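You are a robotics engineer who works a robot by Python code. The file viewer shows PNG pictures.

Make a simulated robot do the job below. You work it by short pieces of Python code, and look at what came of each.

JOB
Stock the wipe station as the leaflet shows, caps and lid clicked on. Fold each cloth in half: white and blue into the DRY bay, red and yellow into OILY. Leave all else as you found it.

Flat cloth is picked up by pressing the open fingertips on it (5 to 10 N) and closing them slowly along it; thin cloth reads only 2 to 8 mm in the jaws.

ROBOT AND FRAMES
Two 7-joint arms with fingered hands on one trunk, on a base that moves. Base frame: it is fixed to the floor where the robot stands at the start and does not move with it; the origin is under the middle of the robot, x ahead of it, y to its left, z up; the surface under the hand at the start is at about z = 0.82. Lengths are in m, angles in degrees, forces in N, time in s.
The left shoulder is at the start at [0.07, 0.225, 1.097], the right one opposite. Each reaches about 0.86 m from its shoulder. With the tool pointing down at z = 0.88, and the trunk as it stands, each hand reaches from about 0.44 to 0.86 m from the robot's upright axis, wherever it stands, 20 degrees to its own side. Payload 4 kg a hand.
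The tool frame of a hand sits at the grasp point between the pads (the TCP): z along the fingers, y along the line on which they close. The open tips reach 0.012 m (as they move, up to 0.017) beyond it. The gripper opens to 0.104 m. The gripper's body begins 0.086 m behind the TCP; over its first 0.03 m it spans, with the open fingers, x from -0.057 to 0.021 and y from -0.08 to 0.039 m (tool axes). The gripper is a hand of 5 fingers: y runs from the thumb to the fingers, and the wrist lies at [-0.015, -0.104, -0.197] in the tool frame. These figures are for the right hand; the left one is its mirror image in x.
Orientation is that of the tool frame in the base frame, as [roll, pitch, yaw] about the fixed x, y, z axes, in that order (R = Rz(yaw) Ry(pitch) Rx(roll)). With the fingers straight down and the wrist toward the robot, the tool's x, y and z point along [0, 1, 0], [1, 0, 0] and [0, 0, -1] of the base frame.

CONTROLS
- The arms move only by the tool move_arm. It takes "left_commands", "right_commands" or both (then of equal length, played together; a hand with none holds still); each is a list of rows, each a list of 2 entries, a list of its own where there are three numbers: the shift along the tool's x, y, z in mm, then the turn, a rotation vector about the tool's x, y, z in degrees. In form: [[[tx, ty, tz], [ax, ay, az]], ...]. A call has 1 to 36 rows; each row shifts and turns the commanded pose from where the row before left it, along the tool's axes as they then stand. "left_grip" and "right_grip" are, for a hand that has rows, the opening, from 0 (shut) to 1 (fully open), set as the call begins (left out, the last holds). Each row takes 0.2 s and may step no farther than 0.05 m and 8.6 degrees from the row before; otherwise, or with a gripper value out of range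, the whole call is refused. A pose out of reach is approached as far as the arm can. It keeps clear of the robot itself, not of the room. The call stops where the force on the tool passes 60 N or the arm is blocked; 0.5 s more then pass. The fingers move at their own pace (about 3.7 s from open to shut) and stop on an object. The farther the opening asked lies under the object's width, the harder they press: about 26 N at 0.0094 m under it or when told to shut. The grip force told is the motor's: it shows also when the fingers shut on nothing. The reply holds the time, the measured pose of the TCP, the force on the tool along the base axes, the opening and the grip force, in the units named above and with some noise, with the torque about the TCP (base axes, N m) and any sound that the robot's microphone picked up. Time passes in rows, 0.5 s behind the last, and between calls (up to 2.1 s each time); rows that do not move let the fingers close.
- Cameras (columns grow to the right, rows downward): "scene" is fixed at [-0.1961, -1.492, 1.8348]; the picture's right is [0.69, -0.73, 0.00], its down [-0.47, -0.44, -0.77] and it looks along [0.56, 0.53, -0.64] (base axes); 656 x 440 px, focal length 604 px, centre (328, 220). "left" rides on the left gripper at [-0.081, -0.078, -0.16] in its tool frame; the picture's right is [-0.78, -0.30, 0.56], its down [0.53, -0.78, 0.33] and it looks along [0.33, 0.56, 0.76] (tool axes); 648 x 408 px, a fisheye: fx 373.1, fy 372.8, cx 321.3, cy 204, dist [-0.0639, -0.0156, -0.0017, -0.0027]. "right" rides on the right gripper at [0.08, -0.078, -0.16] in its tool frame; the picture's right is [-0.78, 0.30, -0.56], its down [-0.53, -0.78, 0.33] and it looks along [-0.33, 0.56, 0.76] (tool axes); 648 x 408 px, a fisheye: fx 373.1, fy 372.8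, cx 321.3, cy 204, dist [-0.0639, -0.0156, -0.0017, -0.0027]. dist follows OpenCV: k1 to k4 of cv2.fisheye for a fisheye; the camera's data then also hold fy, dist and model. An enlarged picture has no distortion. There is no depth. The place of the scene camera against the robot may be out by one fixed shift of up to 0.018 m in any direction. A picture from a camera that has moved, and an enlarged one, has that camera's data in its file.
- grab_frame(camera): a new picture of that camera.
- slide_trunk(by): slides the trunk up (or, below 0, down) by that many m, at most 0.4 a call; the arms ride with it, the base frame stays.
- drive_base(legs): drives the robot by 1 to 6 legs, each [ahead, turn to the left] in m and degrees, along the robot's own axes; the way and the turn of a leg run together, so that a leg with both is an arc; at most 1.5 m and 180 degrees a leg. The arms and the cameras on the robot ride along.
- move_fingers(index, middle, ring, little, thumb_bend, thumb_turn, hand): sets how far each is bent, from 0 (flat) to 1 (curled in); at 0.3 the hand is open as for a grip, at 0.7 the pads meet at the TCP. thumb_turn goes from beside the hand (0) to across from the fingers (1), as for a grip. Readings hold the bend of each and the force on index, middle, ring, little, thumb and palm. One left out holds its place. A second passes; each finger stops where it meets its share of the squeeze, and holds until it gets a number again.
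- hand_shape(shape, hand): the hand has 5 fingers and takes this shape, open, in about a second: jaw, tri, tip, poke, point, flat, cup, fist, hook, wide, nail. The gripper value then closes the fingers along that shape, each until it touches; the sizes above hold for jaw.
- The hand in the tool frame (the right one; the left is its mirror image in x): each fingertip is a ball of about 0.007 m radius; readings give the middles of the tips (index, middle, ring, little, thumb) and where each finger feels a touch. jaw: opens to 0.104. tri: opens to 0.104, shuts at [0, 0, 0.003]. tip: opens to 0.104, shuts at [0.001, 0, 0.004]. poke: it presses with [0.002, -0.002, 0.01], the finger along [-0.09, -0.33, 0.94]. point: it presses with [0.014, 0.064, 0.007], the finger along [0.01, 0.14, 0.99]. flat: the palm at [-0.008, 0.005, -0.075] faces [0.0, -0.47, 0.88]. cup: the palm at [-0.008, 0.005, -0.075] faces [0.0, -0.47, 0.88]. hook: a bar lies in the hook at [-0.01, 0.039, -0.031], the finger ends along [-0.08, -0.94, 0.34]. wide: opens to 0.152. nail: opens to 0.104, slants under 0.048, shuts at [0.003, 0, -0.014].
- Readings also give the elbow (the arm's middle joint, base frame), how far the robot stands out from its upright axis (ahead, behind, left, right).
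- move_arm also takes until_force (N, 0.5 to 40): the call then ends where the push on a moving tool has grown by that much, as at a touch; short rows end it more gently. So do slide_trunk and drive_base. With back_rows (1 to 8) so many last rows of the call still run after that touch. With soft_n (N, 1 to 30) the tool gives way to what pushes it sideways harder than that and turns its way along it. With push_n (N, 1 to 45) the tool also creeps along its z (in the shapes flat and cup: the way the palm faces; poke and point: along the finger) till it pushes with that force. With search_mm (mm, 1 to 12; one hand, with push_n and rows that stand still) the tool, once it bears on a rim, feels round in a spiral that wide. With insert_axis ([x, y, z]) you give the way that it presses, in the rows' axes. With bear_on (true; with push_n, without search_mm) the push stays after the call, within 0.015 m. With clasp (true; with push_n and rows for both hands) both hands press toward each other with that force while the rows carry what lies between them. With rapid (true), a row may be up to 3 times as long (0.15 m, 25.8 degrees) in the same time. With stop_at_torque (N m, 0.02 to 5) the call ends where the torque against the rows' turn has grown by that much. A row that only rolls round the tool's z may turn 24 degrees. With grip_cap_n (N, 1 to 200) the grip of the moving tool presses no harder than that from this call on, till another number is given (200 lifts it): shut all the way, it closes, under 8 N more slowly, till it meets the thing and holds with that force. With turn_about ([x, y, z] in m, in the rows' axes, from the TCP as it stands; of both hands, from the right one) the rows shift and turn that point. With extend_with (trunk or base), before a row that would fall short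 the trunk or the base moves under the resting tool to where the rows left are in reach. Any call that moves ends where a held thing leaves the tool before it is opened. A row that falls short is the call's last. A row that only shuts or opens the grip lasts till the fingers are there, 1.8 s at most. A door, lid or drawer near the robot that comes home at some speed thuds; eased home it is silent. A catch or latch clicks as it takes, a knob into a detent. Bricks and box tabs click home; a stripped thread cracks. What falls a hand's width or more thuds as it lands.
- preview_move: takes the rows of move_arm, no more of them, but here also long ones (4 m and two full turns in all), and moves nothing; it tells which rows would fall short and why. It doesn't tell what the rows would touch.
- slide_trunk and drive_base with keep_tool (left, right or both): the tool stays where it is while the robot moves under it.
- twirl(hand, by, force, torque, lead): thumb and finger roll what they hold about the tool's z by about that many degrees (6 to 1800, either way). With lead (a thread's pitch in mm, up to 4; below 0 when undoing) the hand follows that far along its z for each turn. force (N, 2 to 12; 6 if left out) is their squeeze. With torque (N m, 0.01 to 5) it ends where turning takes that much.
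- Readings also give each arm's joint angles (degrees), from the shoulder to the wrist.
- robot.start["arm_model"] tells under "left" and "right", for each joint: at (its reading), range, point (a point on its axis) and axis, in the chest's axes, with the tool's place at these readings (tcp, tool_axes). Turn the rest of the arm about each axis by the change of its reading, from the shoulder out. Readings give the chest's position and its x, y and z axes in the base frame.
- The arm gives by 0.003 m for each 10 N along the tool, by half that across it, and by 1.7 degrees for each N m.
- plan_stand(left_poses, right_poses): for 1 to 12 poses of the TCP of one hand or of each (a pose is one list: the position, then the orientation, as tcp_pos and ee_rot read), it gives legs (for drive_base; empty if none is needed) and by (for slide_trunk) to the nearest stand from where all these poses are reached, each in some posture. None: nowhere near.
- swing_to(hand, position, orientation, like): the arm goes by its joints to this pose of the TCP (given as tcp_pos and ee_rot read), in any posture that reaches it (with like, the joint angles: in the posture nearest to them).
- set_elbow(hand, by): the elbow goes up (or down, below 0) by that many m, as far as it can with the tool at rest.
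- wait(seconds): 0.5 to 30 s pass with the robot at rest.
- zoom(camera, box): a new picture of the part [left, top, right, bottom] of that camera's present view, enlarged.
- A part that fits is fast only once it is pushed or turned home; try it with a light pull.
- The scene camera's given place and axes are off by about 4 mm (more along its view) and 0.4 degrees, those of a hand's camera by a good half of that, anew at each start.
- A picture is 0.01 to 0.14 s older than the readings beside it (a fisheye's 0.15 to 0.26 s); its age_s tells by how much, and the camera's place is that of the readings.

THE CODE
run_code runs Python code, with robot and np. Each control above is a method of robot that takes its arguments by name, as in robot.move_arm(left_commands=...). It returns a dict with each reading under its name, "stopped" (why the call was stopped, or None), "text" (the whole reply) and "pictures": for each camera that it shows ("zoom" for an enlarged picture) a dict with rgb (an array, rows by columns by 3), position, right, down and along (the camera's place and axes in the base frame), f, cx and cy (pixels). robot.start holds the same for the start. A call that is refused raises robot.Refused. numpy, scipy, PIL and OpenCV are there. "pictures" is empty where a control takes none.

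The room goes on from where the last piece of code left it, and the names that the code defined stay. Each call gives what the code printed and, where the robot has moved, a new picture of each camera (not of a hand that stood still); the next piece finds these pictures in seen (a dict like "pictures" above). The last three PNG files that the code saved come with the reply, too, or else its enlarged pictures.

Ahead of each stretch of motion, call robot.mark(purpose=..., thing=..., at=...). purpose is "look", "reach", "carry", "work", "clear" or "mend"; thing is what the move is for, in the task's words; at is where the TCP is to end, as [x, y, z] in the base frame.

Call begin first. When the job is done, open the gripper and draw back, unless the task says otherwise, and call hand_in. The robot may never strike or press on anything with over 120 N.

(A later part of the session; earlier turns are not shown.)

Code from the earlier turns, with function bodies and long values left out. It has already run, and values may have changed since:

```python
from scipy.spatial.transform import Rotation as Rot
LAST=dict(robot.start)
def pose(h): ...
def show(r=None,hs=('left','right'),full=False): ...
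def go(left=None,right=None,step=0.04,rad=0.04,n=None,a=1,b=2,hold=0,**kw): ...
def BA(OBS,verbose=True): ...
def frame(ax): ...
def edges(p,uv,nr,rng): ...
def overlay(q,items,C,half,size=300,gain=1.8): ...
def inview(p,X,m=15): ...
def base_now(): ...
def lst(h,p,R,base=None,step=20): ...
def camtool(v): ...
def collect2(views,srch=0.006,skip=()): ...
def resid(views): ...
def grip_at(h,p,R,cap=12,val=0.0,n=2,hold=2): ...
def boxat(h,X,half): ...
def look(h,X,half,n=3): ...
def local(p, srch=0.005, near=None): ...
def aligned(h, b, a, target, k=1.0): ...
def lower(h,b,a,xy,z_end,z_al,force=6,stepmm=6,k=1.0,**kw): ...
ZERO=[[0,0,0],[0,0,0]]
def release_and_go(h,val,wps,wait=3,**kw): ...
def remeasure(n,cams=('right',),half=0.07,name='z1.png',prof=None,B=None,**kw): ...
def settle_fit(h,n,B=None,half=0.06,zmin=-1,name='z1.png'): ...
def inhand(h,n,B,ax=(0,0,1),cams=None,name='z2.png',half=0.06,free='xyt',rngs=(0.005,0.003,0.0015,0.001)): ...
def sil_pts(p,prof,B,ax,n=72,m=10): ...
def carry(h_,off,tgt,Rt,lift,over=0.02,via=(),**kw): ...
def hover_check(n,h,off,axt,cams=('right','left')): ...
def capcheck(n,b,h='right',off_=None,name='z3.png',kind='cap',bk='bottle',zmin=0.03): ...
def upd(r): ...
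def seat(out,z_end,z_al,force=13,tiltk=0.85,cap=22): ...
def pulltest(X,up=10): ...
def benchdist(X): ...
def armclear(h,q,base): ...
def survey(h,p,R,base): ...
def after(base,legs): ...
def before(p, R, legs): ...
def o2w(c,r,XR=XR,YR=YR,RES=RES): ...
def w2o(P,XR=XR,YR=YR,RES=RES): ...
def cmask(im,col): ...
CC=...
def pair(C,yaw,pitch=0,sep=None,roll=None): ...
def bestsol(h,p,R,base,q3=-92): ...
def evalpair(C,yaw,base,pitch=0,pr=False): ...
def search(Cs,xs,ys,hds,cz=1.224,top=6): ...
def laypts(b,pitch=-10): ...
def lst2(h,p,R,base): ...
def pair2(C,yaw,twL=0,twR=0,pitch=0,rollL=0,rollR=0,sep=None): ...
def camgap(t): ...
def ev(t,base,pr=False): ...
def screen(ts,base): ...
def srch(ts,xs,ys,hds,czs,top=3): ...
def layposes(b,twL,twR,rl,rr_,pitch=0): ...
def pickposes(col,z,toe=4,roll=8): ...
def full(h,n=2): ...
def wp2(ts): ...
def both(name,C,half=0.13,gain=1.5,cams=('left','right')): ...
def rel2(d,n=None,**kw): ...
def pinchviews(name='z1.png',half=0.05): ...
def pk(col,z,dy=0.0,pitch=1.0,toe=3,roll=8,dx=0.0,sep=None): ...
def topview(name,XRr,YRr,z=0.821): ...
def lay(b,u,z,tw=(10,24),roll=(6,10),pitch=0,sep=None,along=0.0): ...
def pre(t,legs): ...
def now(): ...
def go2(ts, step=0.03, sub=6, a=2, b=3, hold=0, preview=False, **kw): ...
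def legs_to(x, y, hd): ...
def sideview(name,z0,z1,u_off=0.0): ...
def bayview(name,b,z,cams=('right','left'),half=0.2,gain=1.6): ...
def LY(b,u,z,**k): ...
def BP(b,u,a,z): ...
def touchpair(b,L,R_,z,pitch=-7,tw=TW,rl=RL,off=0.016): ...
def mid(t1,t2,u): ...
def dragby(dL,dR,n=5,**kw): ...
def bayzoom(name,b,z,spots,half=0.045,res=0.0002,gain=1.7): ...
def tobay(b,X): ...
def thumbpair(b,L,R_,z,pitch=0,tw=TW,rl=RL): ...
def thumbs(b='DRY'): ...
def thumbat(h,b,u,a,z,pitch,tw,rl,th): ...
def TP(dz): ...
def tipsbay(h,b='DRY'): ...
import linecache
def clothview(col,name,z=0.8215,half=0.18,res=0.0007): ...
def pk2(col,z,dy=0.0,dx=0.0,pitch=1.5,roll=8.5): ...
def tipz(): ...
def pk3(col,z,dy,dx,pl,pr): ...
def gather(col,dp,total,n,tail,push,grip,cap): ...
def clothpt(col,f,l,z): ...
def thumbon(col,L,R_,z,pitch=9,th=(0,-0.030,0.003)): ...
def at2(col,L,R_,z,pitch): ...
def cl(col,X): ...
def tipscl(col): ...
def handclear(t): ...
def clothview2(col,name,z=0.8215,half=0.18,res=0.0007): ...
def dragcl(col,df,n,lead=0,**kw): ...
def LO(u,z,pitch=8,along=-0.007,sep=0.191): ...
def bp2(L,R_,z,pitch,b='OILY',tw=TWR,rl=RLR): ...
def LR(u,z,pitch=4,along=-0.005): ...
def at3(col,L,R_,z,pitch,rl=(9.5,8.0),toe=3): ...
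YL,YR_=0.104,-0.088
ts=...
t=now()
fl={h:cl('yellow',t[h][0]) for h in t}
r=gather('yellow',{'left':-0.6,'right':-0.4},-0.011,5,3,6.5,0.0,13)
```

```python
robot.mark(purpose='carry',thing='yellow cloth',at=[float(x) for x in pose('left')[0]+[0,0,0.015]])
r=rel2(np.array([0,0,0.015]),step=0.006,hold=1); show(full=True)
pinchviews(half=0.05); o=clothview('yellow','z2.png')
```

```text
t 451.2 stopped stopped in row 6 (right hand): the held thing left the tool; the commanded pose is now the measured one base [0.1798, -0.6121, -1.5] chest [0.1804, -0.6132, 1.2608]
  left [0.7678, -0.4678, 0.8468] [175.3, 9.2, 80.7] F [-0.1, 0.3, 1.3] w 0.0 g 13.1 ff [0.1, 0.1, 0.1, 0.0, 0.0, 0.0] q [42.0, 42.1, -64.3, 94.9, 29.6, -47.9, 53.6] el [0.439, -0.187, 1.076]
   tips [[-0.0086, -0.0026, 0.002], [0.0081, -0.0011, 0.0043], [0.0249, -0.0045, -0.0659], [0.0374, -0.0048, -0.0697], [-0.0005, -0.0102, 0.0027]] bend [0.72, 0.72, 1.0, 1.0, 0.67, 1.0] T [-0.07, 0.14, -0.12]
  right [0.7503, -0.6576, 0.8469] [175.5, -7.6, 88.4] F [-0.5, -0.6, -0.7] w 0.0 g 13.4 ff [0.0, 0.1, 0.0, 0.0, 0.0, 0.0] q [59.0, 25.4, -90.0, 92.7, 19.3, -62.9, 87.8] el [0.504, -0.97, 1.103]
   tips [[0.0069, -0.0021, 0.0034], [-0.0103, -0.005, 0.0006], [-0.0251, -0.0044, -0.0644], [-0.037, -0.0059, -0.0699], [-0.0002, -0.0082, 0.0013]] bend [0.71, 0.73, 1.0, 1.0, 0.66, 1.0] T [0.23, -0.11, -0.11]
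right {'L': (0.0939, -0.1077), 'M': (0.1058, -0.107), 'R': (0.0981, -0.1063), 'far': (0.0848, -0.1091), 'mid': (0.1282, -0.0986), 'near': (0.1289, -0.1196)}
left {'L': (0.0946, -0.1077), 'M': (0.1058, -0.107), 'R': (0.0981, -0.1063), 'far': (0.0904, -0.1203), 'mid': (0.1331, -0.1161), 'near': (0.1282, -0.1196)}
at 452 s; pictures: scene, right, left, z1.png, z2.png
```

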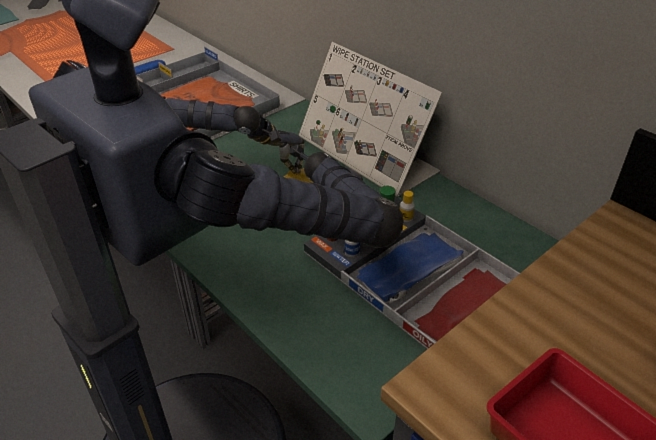

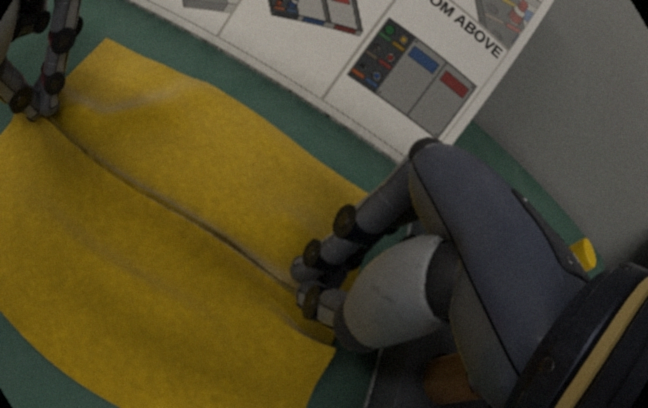

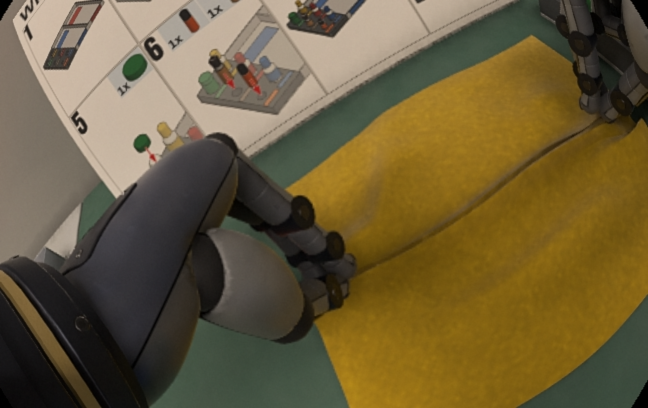

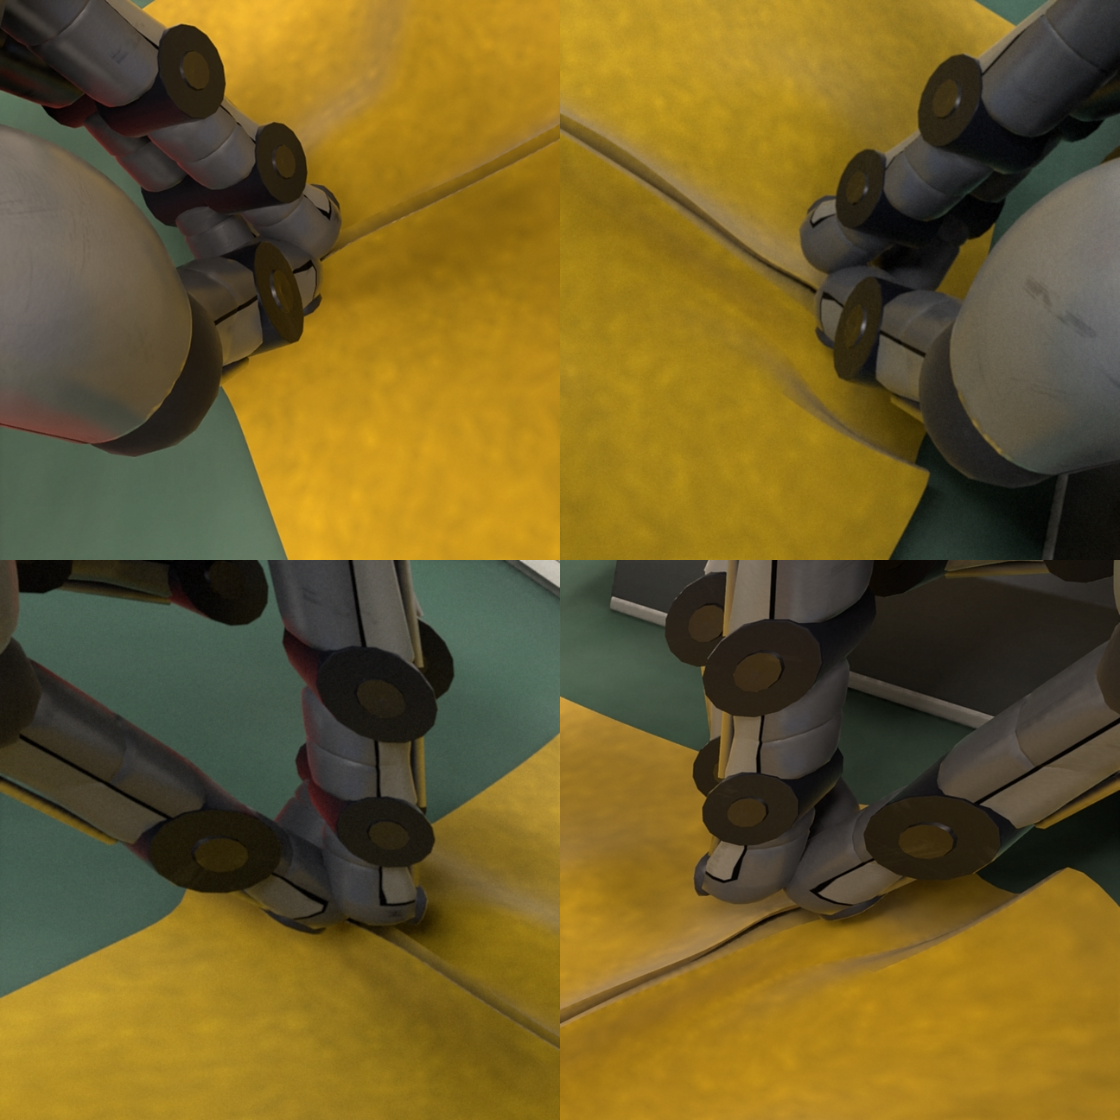

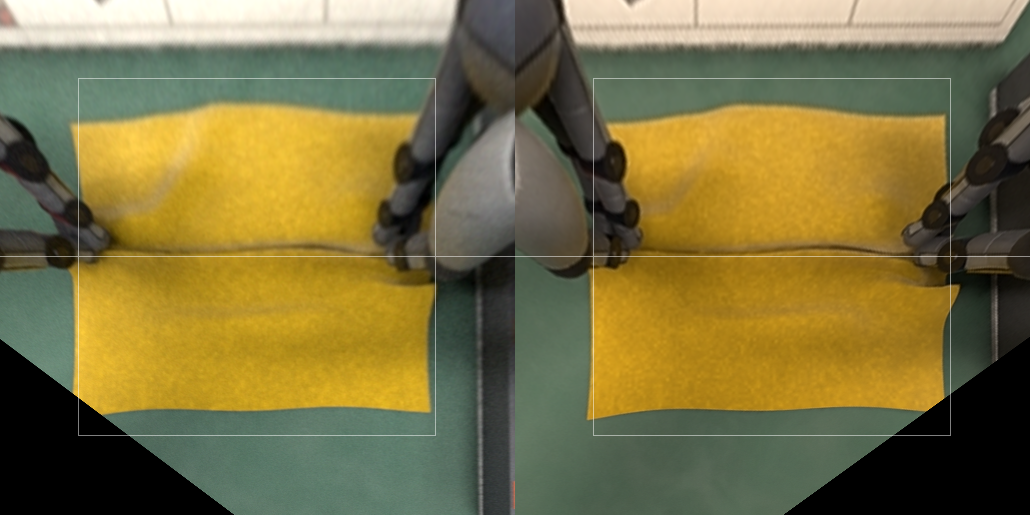

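```python
robot.mark(purpose='mend',thing='yellow cloth',at=[float(x) for x in clothpt('yellow',-0.118,YL,0.836)])
ts=[at3('yellow',(-0.01,YL),(-0.01,YR_+0.002),0.853,6),at3('yellow',(-0.066,YL-0.002),(-0.066,YR_),0.850,8),at3('yellow',(-0.066,YL-0.002),(-0.066,YR_),0.8375,8)]
assert go2(ts+[at3('yellow',(-0.116,YL),(-0.116,YR_),0.836,8)],preview=True)
r=go(**wp2(ts),step=0.016,rad=0.01,left_grip=0.36,right_grip=0.36); show()
r=dragcl('yellow',-0.050,9,lead=5,push_n=6); show(); print(tipz()); print(tipscl('yellow'))
o=clothview('yellow','z2.png',half=0.2)
```

```text
7 rows every row is in reach
t 454.1 stopped None base [0.1799, -0.6121, -1.5] chest [0.1801, -0.6132, 1.2613]
  left [0.6976, -0.4627, 0.8374] [172.0, 9.0, 80.2] F [0.4, -0.8, 2.4] w 0.0363 g 0.0 ff [0.0, 0.0, 0.1, 0.1, 0.0, 0.0] q [30.3, 48.5, -61.7, 108.9, 15.1, -48.5, 63.7] el [0.387, -0.158, 1.066]
  right [0.6797, -0.6515, 0.8381] [172.0, -7.7, 88.9] F [-1.0, -0.8, 0.3] w 0.0371 g 0.0 ff [0.0, 0.1, 0.1, 0.0, 0.1, 0.0] q [52.8, 28.3, -92.6, 105.6, 6.5, -71.4, 96.1] el [0.48, -0.984, 1.079]
t 457.4 stopped None base [0.1799, -0.6121, -1.5] chest [0.1805, -0.6137, 1.2613]
  left [0.6515, -0.4606, 0.8362] [171.8, 9.0, 80.2] F [5.4, -2.3, 8.5] w 0.0382 g 0.1 ff [0.1, 0.0, 0.0, 0.0, 0.1, 0.0] q [23.4, 52.1, -60.3, 116.8, 8.6, -50.2, 68.1] el [0.357, -0.143, 1.067]
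  right [0.6349, -0.6471, 0.8362] [171.6, -7.5, 88.8] F [7.2, -2.3, 9.9] w 0.0367 g 0.1 ff [0.0, 0.0, 0.1, 0.0, 0.2, 0.0] q [48.5, 28.8, -93.4, 112.1, 0.9, -77.9, 98.1] el [0.464, -0.987, 1.063]
{'left': array([0.8375, 0.8343, 0.8294]), 'right': array([0.8374, 0.8343, 0.8292])}
{'left': [array([-0.0866,  0.1055,  0.8343]), array([-0.1377,  0.1009,  0.8294])], 'right': [array([-0.084 , -0.0944,  0.8343]), array([-0.1359, -0.0879,  0.8292])]}
right {'L': (0.0894, -0.1521), 'M': (0.1006, -0.1479), 'R': (0.0936, -0.15), 'far': (0.074, -0.0611), 'mid': (0.1223, -0.0968), 'near': (0.1258, -0.1192)}
left {'L': (0.0915, -0.1528), 'M': (0.1013, -0.1486), 'R': (0.0936, -0.15), 'far': (0.0747, -0.115), 'mid': (0.1062, -0.1248), 'near': (0.1265, -0.1199)}
at 457 s; pictures: scene, right, left, z2.png
```

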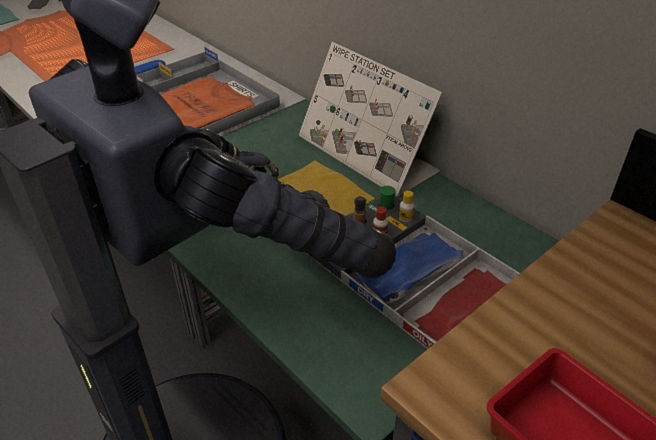

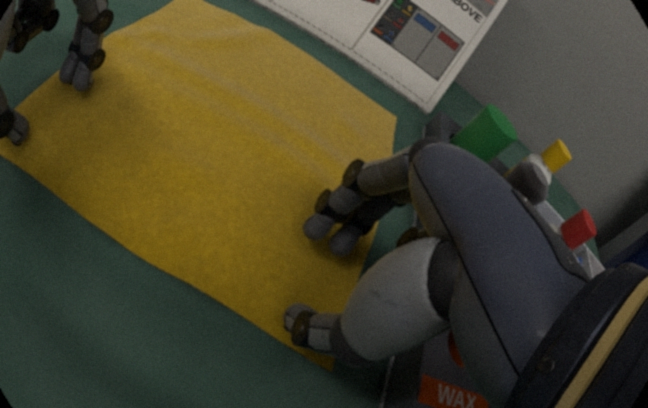

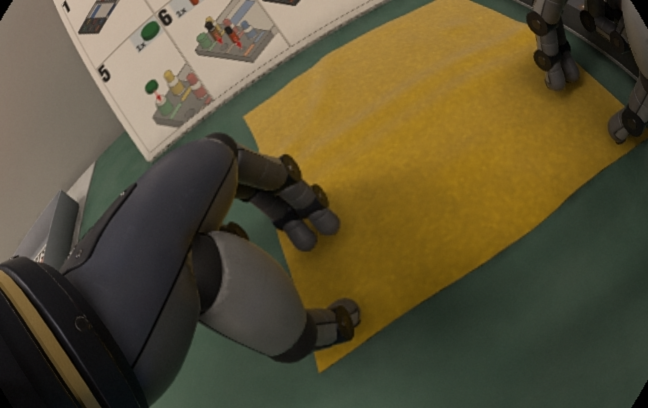

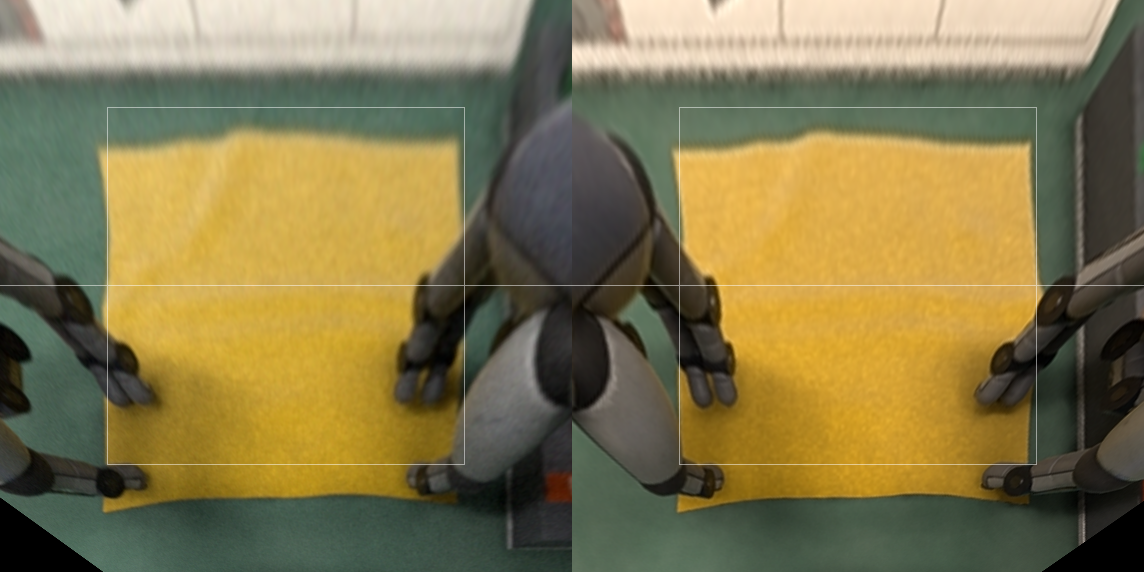

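```python
robot.mark(purpose='reach',thing='yellow cloth',at=[float(x) for x in clothpt('yellow',-0.032,YL,0.834)])
t=now(); up={h:(t[h][0]+[0,0,0.012],t[h][1]) for h in t}
L0,R0=(-0.033,YL-0.001),(-0.031,YR_)
r=go(**wp2([up,at3('yellow',L0,R0,0.847,-2),at3('yellow',L0,R0,0.8365,-2)]),step=0.018,rad=0.01,left_grip=0.28,right_grip=0.28); show()
robot.mark(purpose='work',thing='yellow cloth',at=[float(x) for x in clothpt('yellow',-0.036,YL,0.834)])
r=dragcl('yellow',-0.015,4,lead=6,push_n=6); show(); print(tipz()); print(tipscl('yellow'))
pinchviews(half=0.045); o=clothview('yellow','z2.png',half=0.2)
```

```text
t 459.5 stopped None base [0.1799, -0.6121, -1.5] chest [0.1796, -0.6135, 1.2616]
  left [0.7283, -0.4636, 0.8341] [-178.3, 9.6, 82.0] F [-0.5, -0.8, 4.0] w 0.0289 g 0.0 ff [0.0, 0.0, 0.0, 0.1, 0.0, 0.1] q [38.6, 43.5, -62.2, 98.6, 33.5, -53.1, 52.0] el [0.425, -0.18, 1.071]
  right [0.7123, -0.6543, 0.8333] [-177.9, -8.2, 87.5] F [0.0, -1.2, 6.2] w 0.03 g 0.2 ff [0.1, 0.0, 0.0, 0.1, 0.0, 0.0] q [55.5, 26.1, -87.3, 95.6, 23.8, -65.8, 85.2] el [0.494, -0.973, 1.09]
t 462.0 stopped None base [0.1799, -0.6121, -1.5] chest [0.1803, -0.6134, 1.2614]
  left [0.7146, -0.462, 0.8349] [-178.3, 9.6, 82.0] F [3.4, -0.5, 6.1] w 0.0281 g 0.1 ff [0.0, 0.2, 0.0, 0.0, 0.0, 0.0] q [37.1, 45.1, -61.9, 101.8, 32.1, -53.8, 53.6] el [0.417, -0.173, 1.071]
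  right [0.6982, -0.6539, 0.8341] [-178.1, -8.2, 87.5] F [2.2, -0.4, 4.9] w 0.03 g 0.1 ff [0.0, 0.0, 0.1, 0.1, 0.1, 0.0] q [54.5, 27.0, -87.3, 98.7, 22.2, -67.7, 86.6] el [0.489, -0.9781, 1.086]
{'left': array([0.8322, 0.8285, 0.8325]), 'right': array([0.8312, 0.8283, 0.8318])}
{'left': [array([-0.0274,  0.1111,  0.8285]), array([-0.0718,  0.1046,  0.8325])], 'right': [array([-0.0259, -0.0943,  0.8283]), array([-0.0711, -0.0889,  0.8318])]}
right {'L': (0.0768, -0.1542), 'M': (0.0866, -0.1507), 'R': (0.0803, -0.1528), 'mid': (0.1069, -0.1255), 'near': (0.1244, -0.1192)}
left {'L': (0.0803, -0.1535), 'M': (0.0894, -0.15), 'R': (0.0817, -0.1521), 'mid': (0.0936, -0.0968), 'near': (0.1251, -0.1192)}
at 462 s; pictures: scene, right, left, z1.png, z2.png
```

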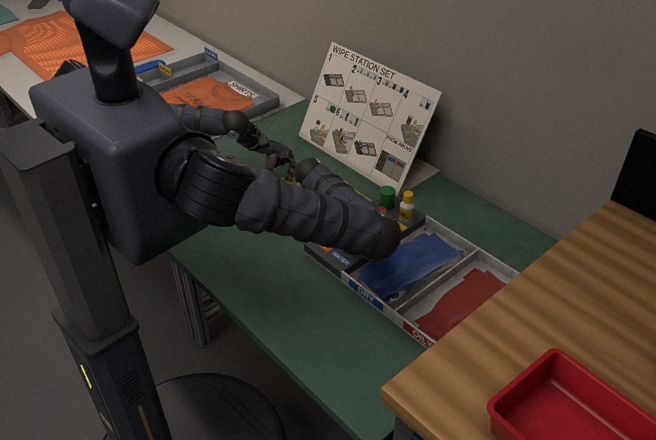

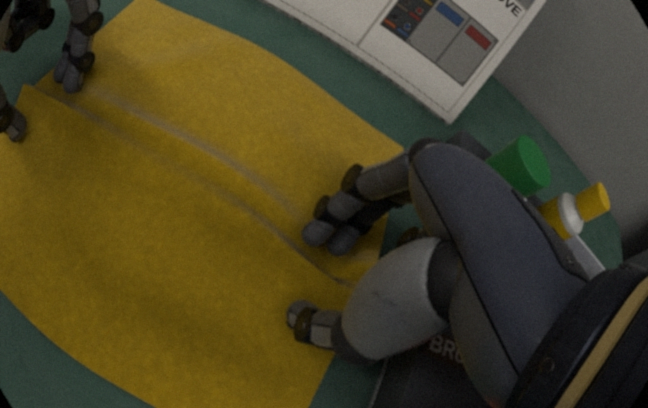

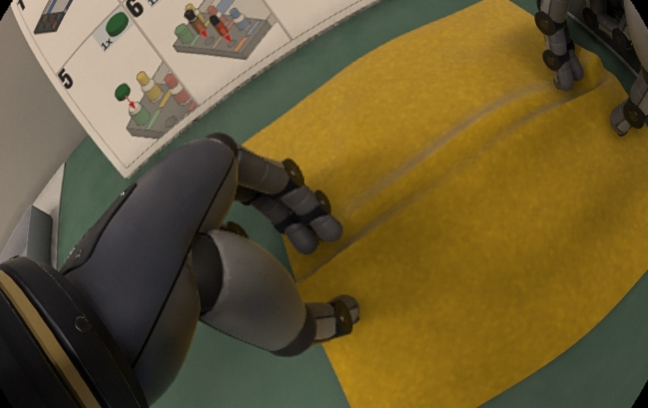

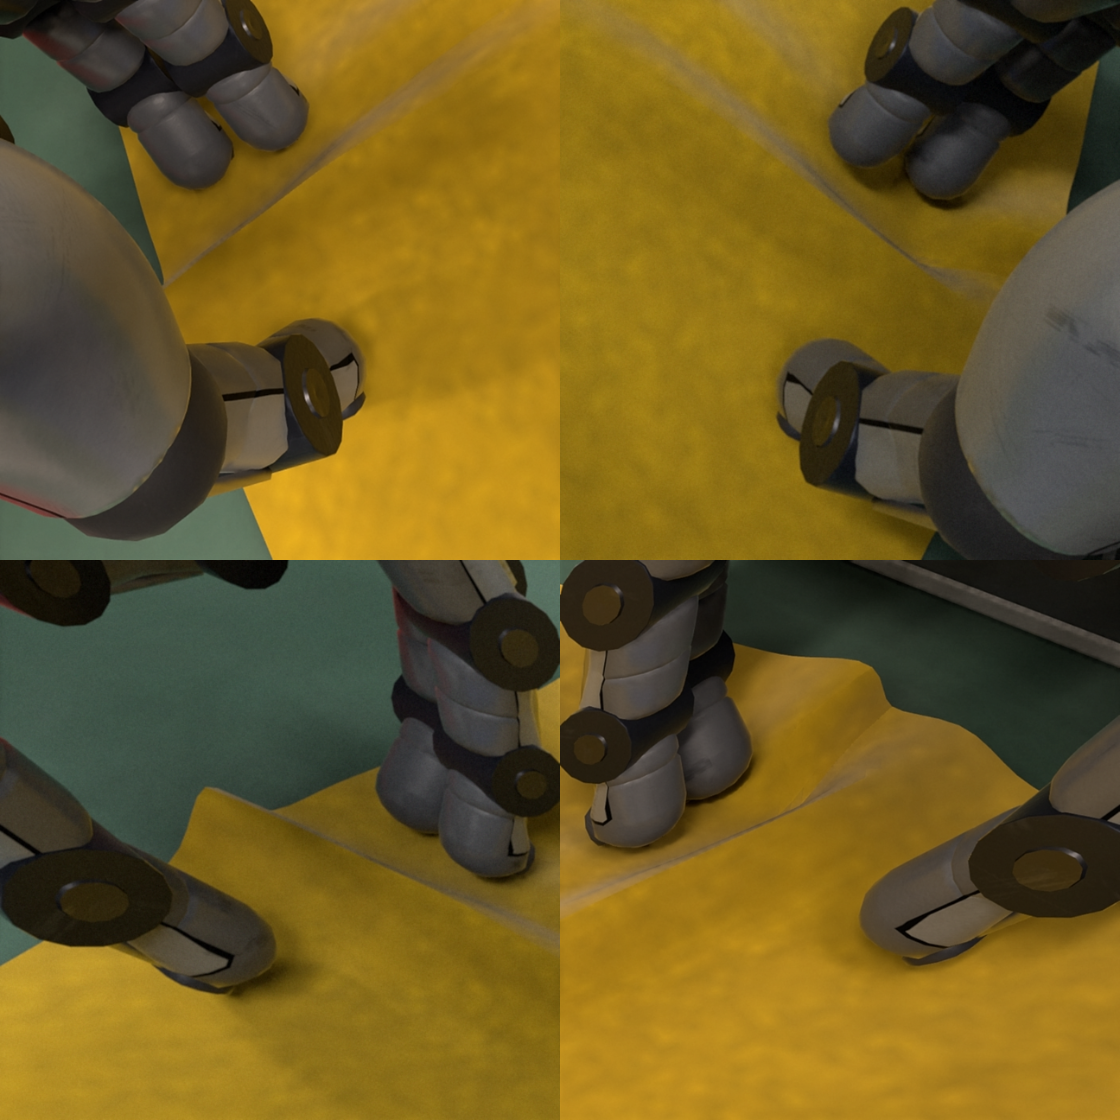

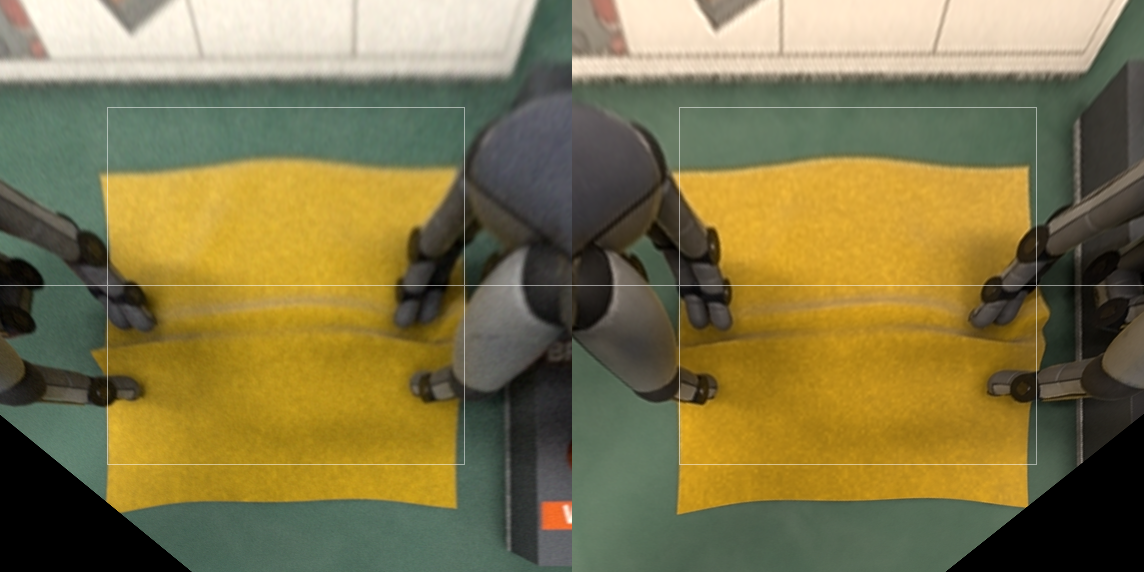

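```python
t=now(); fl={h:cl('yellow',t[h][0]) for h in t}
r=go(**wp2([at3('yellow',(fl['left'][0]+0.001,fl['left'][1]),(fl['right'][0]+0.001,fl['right'][1]),0.8365,7.5)]),n=4)
r=dragcl('yellow',0.010,3,lead=5,push_n=5.5); show(); print(tipz()); print(tipscl('yellow'))
pinchviews(half=0.045); o=clothview('yellow','z2.png',half=0.2)
```

```text
t 465.4 stopped None base [0.1798, -0.6121, -1.5] chest [0.1791, -0.6133, 1.2614]
  left [0.7213, -0.4628, 0.8356] [173.2, 8.9, 80.9] F [-1.3, -0.3, 4.2] w 0.0296 g 0.1 ff [0.0, 0.0, 0.1, 0.0, 0.0, 0.0] q [32.0, 45.4, -59.8, 103.7, 19.6, -48.6, 58.7] el [0.399, -0.171, 1.06]
  right [0.7064, -0.654, 0.835] [172.8, -7.3, 88.8] F [-2.6, -1.3, 2.3] w 0.03 g 0.1 ff [0.0, 0.0, 0.1, 0.1, 0.0, 0.0] q [51.9, 27.1, -88.4, 100.2, 9.0, -68.1, 90.9] el [0.48, -0.978, 1.075]
{'left': array([0.836 , 0.8341, 0.8302]), 'right': array([0.8355, 0.833 , 0.8286])}
{'left': [array([-0.0199,  0.1108,  0.8341]), array([-0.0651,  0.1036,  0.8302])], 'right': [array([-0.0169, -0.095 ,  0.833 ]), array([-0.0625, -0.0872,  0.8286])]}
right {'L': (0.0768, -0.1465), 'M': (0.0866, -0.1437), 'R': (0.0796, -0.1395), 'mid': (0.1048, -0.1255), 'near': (0.1244, -0.1192)}
left {'L': (0.0782, -0.1472), 'M': (0.0873, -0.1437), 'R': (0.0803, -0.1395), 'mid': (0.0943, -0.1241), 'near': (0.1244, -0.1192)}
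at 466 s; pictures: scene, right, left, z1.png, z2.png
```

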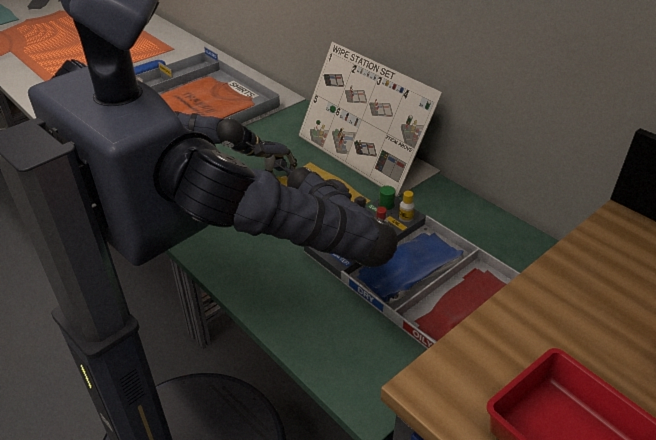

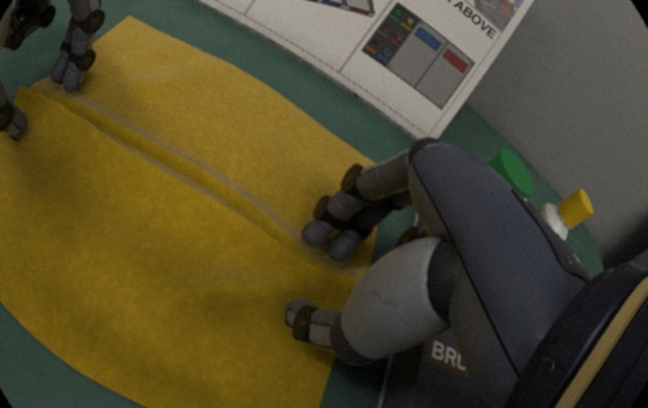

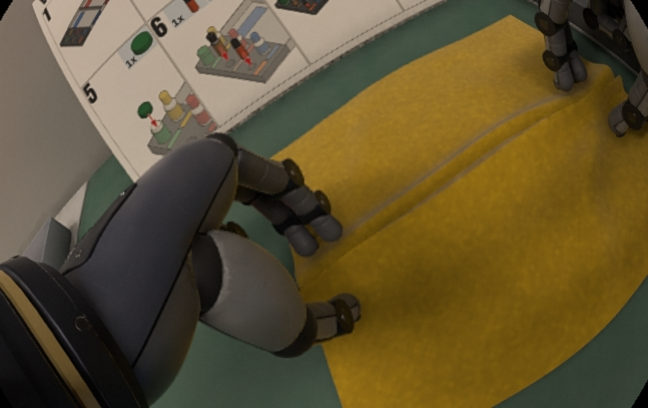

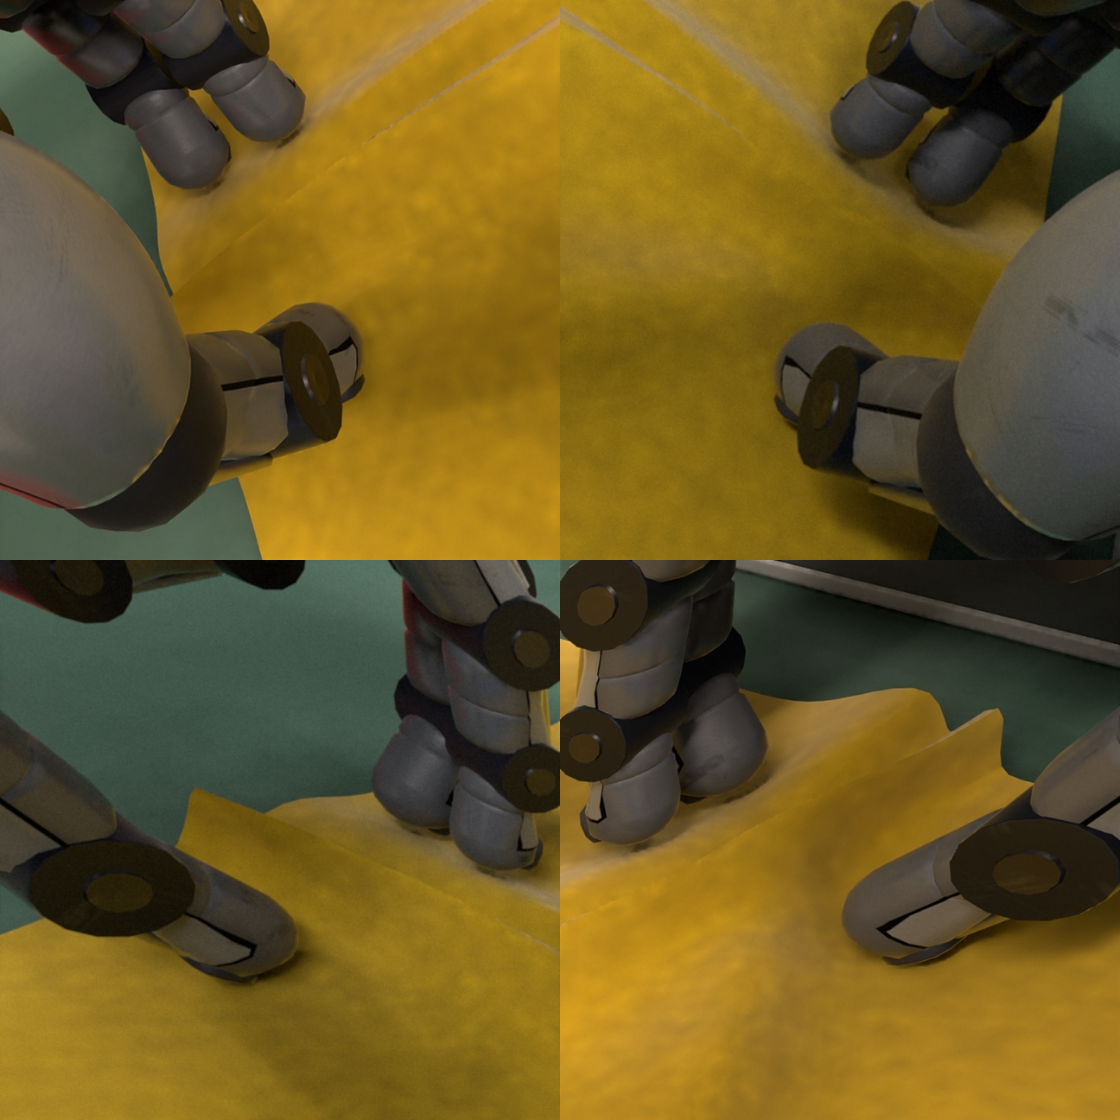

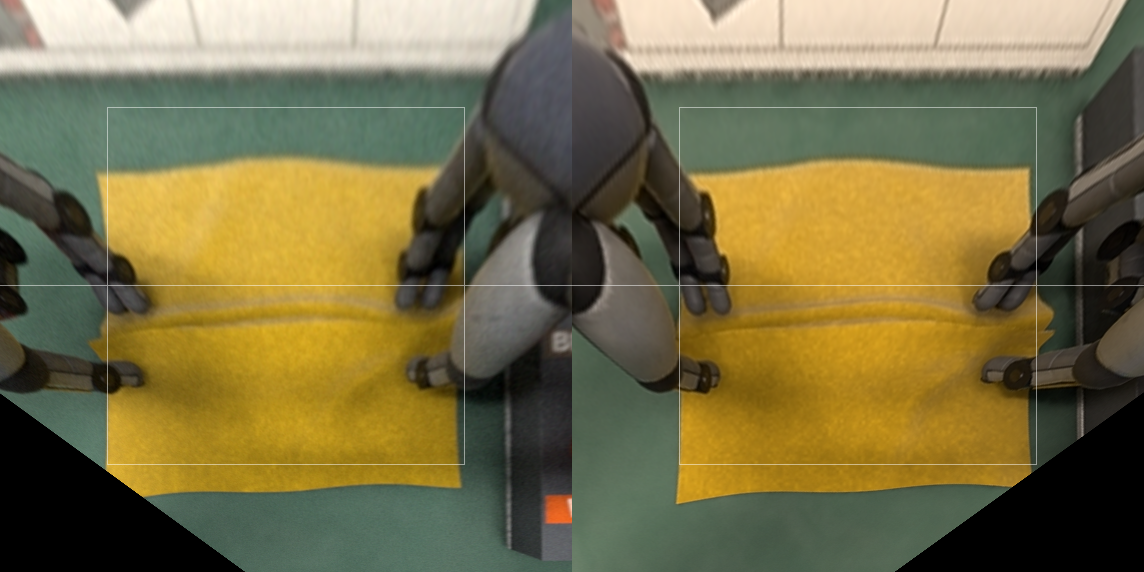

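```python
import inspect
show()
pinchviews()
```

```text
t 465.4 stopped None base [0.1798, -0.6121, -1.5] chest [0.1791, -0.6133, 1.2614]
  left [0.7213, -0.4628, 0.8356] [173.2, 8.9, 80.9] F [-1.3, -0.3, 4.2] w 0.0296 g 0.1 ff [0.0, 0.0, 0.1, 0.0, 0.0, 0.0] q [32.0, 45.4, -59.8, 103.7, 19.6, -48.6, 58.7] el [0.399, -0.171, 1.06]
  right [0.7064, -0.654, 0.835] [172.8, -7.3, 88.8] F [-2.6, -1.3, 2.3] w 0.03 g 0.1 ff [0.0, 0.0, 0.1, 0.1, 0.0, 0.0] q [51.9, 27.1, -88.4, 100.2, 9.0, -68.1, 90.9] el [0.48, -0.978, 1.075]
at 466 s; pictures: z1.png
```

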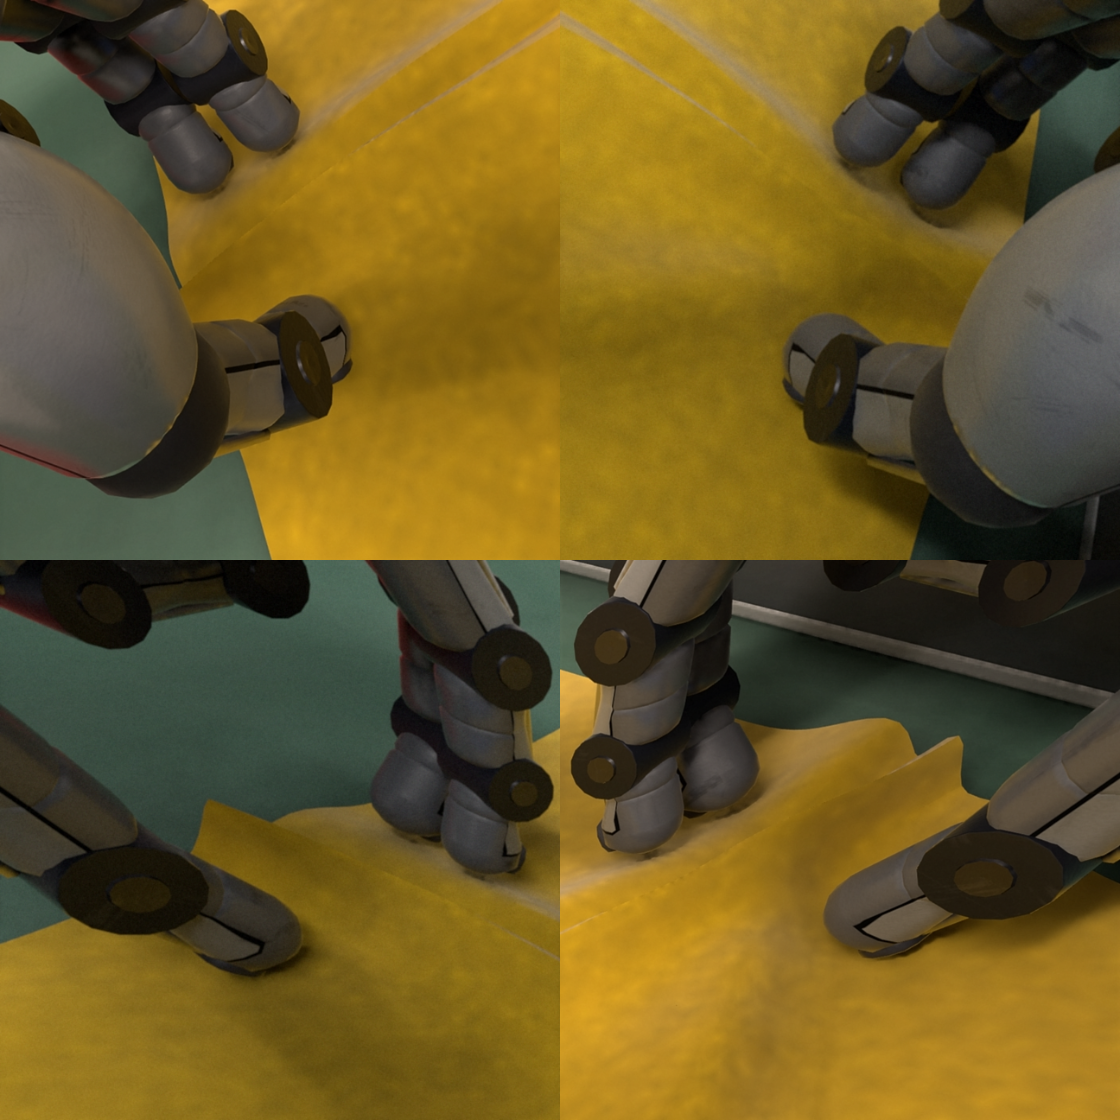

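```python
print(tipscl('yellow'), tipz())
print({h:cl('yellow',pose(h)[0]) for h in('left','right')}, CC['yellow'])
L=cl('yellow',pose('left')[0]); R_=cl('yellow',pose('right')[0])
for pitch in (3,4,4.5,5,7):
    t=at3('yellow',L[:2],R_[:2],0.835,pitch)
    print(pitch,{h:((t[h][0]+np.array(LAST[h+'_fingertips'])[[0,1,4]]@t[h][1].T)[:,2].round(4), np.degrees(Rot.from_matrix(pose(h)[1].T@t[h][1]).as_rotvec()).round(1)) for h in t})
print(LAST['left_fingertips'])
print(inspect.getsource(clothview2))
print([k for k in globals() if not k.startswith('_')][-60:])
clothview2('yellow','z2.png')
```

```text
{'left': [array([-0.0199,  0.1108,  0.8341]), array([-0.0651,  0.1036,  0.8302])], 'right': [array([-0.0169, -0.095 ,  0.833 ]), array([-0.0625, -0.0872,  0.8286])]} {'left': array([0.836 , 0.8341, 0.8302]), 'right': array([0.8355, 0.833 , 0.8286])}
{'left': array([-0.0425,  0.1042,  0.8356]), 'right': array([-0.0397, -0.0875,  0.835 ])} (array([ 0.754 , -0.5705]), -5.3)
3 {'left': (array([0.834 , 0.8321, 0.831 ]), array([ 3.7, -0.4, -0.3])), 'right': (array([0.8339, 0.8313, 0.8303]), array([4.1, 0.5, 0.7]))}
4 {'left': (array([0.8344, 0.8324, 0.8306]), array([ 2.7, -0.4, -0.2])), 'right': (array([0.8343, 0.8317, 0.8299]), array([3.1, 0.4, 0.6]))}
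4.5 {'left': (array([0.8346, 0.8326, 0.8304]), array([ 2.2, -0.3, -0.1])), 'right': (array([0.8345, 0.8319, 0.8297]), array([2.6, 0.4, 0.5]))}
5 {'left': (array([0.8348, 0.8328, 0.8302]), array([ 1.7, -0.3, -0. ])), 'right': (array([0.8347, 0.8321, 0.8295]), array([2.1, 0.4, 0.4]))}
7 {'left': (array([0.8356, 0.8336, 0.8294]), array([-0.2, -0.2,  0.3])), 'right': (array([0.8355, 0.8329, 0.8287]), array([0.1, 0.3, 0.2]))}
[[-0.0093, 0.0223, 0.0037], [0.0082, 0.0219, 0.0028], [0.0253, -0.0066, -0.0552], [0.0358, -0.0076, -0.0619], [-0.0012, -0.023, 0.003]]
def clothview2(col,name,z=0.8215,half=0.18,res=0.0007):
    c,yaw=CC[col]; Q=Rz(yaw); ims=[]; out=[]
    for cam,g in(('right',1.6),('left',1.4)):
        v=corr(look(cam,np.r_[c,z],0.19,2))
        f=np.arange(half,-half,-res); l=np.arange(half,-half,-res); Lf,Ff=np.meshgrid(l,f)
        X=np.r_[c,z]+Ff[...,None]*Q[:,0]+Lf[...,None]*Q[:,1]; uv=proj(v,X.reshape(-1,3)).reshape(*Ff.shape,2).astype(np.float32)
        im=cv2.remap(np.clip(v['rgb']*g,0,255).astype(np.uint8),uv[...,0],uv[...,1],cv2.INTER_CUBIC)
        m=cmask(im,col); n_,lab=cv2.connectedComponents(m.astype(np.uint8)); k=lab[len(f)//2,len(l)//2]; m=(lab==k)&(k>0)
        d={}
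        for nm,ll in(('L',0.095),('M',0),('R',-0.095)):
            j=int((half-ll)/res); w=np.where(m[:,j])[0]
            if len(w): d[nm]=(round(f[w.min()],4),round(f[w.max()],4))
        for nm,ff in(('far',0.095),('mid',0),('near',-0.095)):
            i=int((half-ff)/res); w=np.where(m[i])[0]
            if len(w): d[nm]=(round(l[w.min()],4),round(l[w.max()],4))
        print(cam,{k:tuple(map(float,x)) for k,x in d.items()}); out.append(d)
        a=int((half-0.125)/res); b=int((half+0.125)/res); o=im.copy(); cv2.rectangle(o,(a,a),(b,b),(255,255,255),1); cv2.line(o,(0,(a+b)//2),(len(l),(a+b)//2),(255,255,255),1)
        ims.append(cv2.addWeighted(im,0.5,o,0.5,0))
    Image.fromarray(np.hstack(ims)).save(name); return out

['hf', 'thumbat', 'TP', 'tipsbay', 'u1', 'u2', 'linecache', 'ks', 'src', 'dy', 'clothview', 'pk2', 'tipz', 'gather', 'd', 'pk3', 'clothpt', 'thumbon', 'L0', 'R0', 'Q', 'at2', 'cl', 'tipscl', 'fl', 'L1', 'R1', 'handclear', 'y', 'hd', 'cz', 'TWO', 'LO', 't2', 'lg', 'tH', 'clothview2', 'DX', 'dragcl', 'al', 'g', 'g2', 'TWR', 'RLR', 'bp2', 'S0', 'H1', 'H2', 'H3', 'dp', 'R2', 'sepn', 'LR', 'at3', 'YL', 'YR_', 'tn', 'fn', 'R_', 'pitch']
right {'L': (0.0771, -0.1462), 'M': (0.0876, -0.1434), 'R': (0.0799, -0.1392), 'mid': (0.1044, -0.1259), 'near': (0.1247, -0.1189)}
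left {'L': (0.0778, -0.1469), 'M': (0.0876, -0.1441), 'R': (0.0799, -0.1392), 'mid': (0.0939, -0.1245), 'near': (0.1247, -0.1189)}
at 466 s; pictures: z2.png
```

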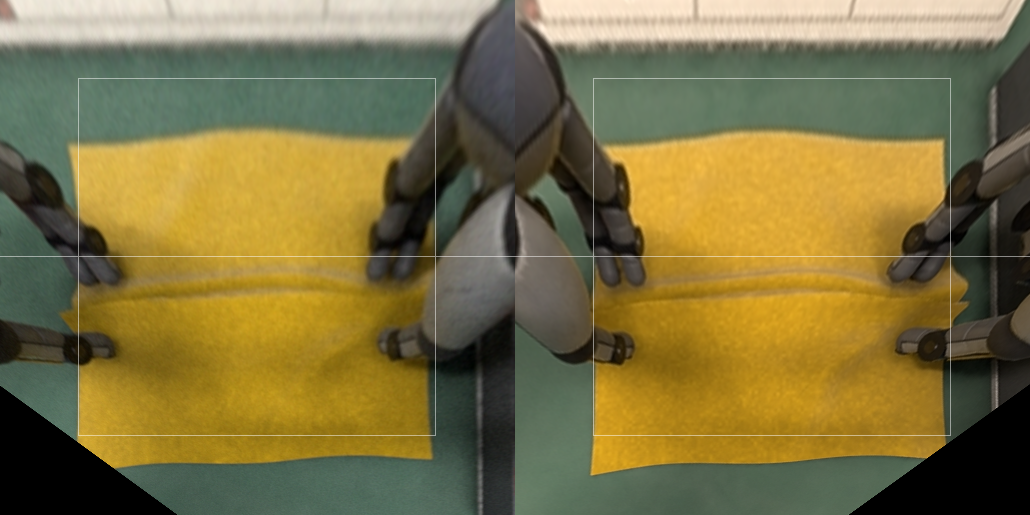

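```python
ks=[k for k in linecache.cache if not k.endswith('.py')]
robot.mark(purpose='work',thing='yellow cloth',at=[float(x) for x in clothpt('yellow',-0.039,YL,0.834)])
t=now(); fl={h:cl('yellow',t[h][0]) for h in t}
r=go(**wp2([at3('yellow',(fl['left'][0]+0.0005,fl['left'][1]),(fl['right'][0]+0.0005,fl['right'][1]),0.835,2.8)]),n=3)
r=upd(robot.move_arm(left_commands=[ZERO]*4,right_commands=[ZERO]*4,push_n=6.5)); show(full=True); print(tipz()); print(tipscl('yellow'))
pinchviews(half=0.045)
```

```text
t 468.1 stopped None base [0.1798, -0.6121, -1.5] chest [0.1792, -0.6132, 1.2615]
  left [0.7246, -0.4628, 0.8337] [176.8, 9.4, 81.1] F [0.5, 0.7, 4.8] w 0.0304 g 0.0 ff [0.1, 0.0, 0.1, 0.1, 0.0, 0.0] q [34.8, 44.7, -60.8, 101.5, 25.9, -50.0, 55.4] el [0.41, -0.174, 1.064]
   tips [[-0.0093, 0.0223, 0.0037], [0.0082, 0.0219, 0.0028], [0.0253, -0.0066, -0.0552], [0.0358, -0.0076, -0.0619], [0.0003, -0.0209, 0.0025]] bend [0.59, 0.59, 0.95, 0.96, 0.58, 1.0] T [0.17, 0.1, -0.09]
  right [0.7075, -0.6533, 0.8337] [177.1, -7.9, 88.2] F [-1.1, -0.1, 8.3] w 0.0277 g 0.0 ff [0.0, 0.0, 0.0, 0.0, 1.3, 0.0] q [52.9, 26.7, -87.2, 98.5, 15.4, -67.1, 88.1] el [0.484, -0.976, 1.079]
   tips [[0.0077, 0.0222, 0.0033], [-0.0092, 0.0219, 0.0036], [-0.0249, -0.0066, -0.0556], [-0.0363, -0.0083, -0.0624], [-0.0002, -0.0216, 0.0031]] bend [0.58, 0.59, 0.95, 0.96, 0.6, 1.0] T [-0.05, 0.26, -0.26]
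{'left': array([0.8328, 0.8308, 0.83  ]), 'right': array([0.8326, 0.83  , 0.8295])}
{'left': [array([-0.0168,  0.111 ,  0.8308]), array([-0.0599,  0.1055,  0.83  ])], 'right': [array([-0.0161, -0.0941,  0.83  ]), array([-0.0601, -0.0877,  0.8295])]}
at 468 s; pictures: scene, right, left, z1.png
```

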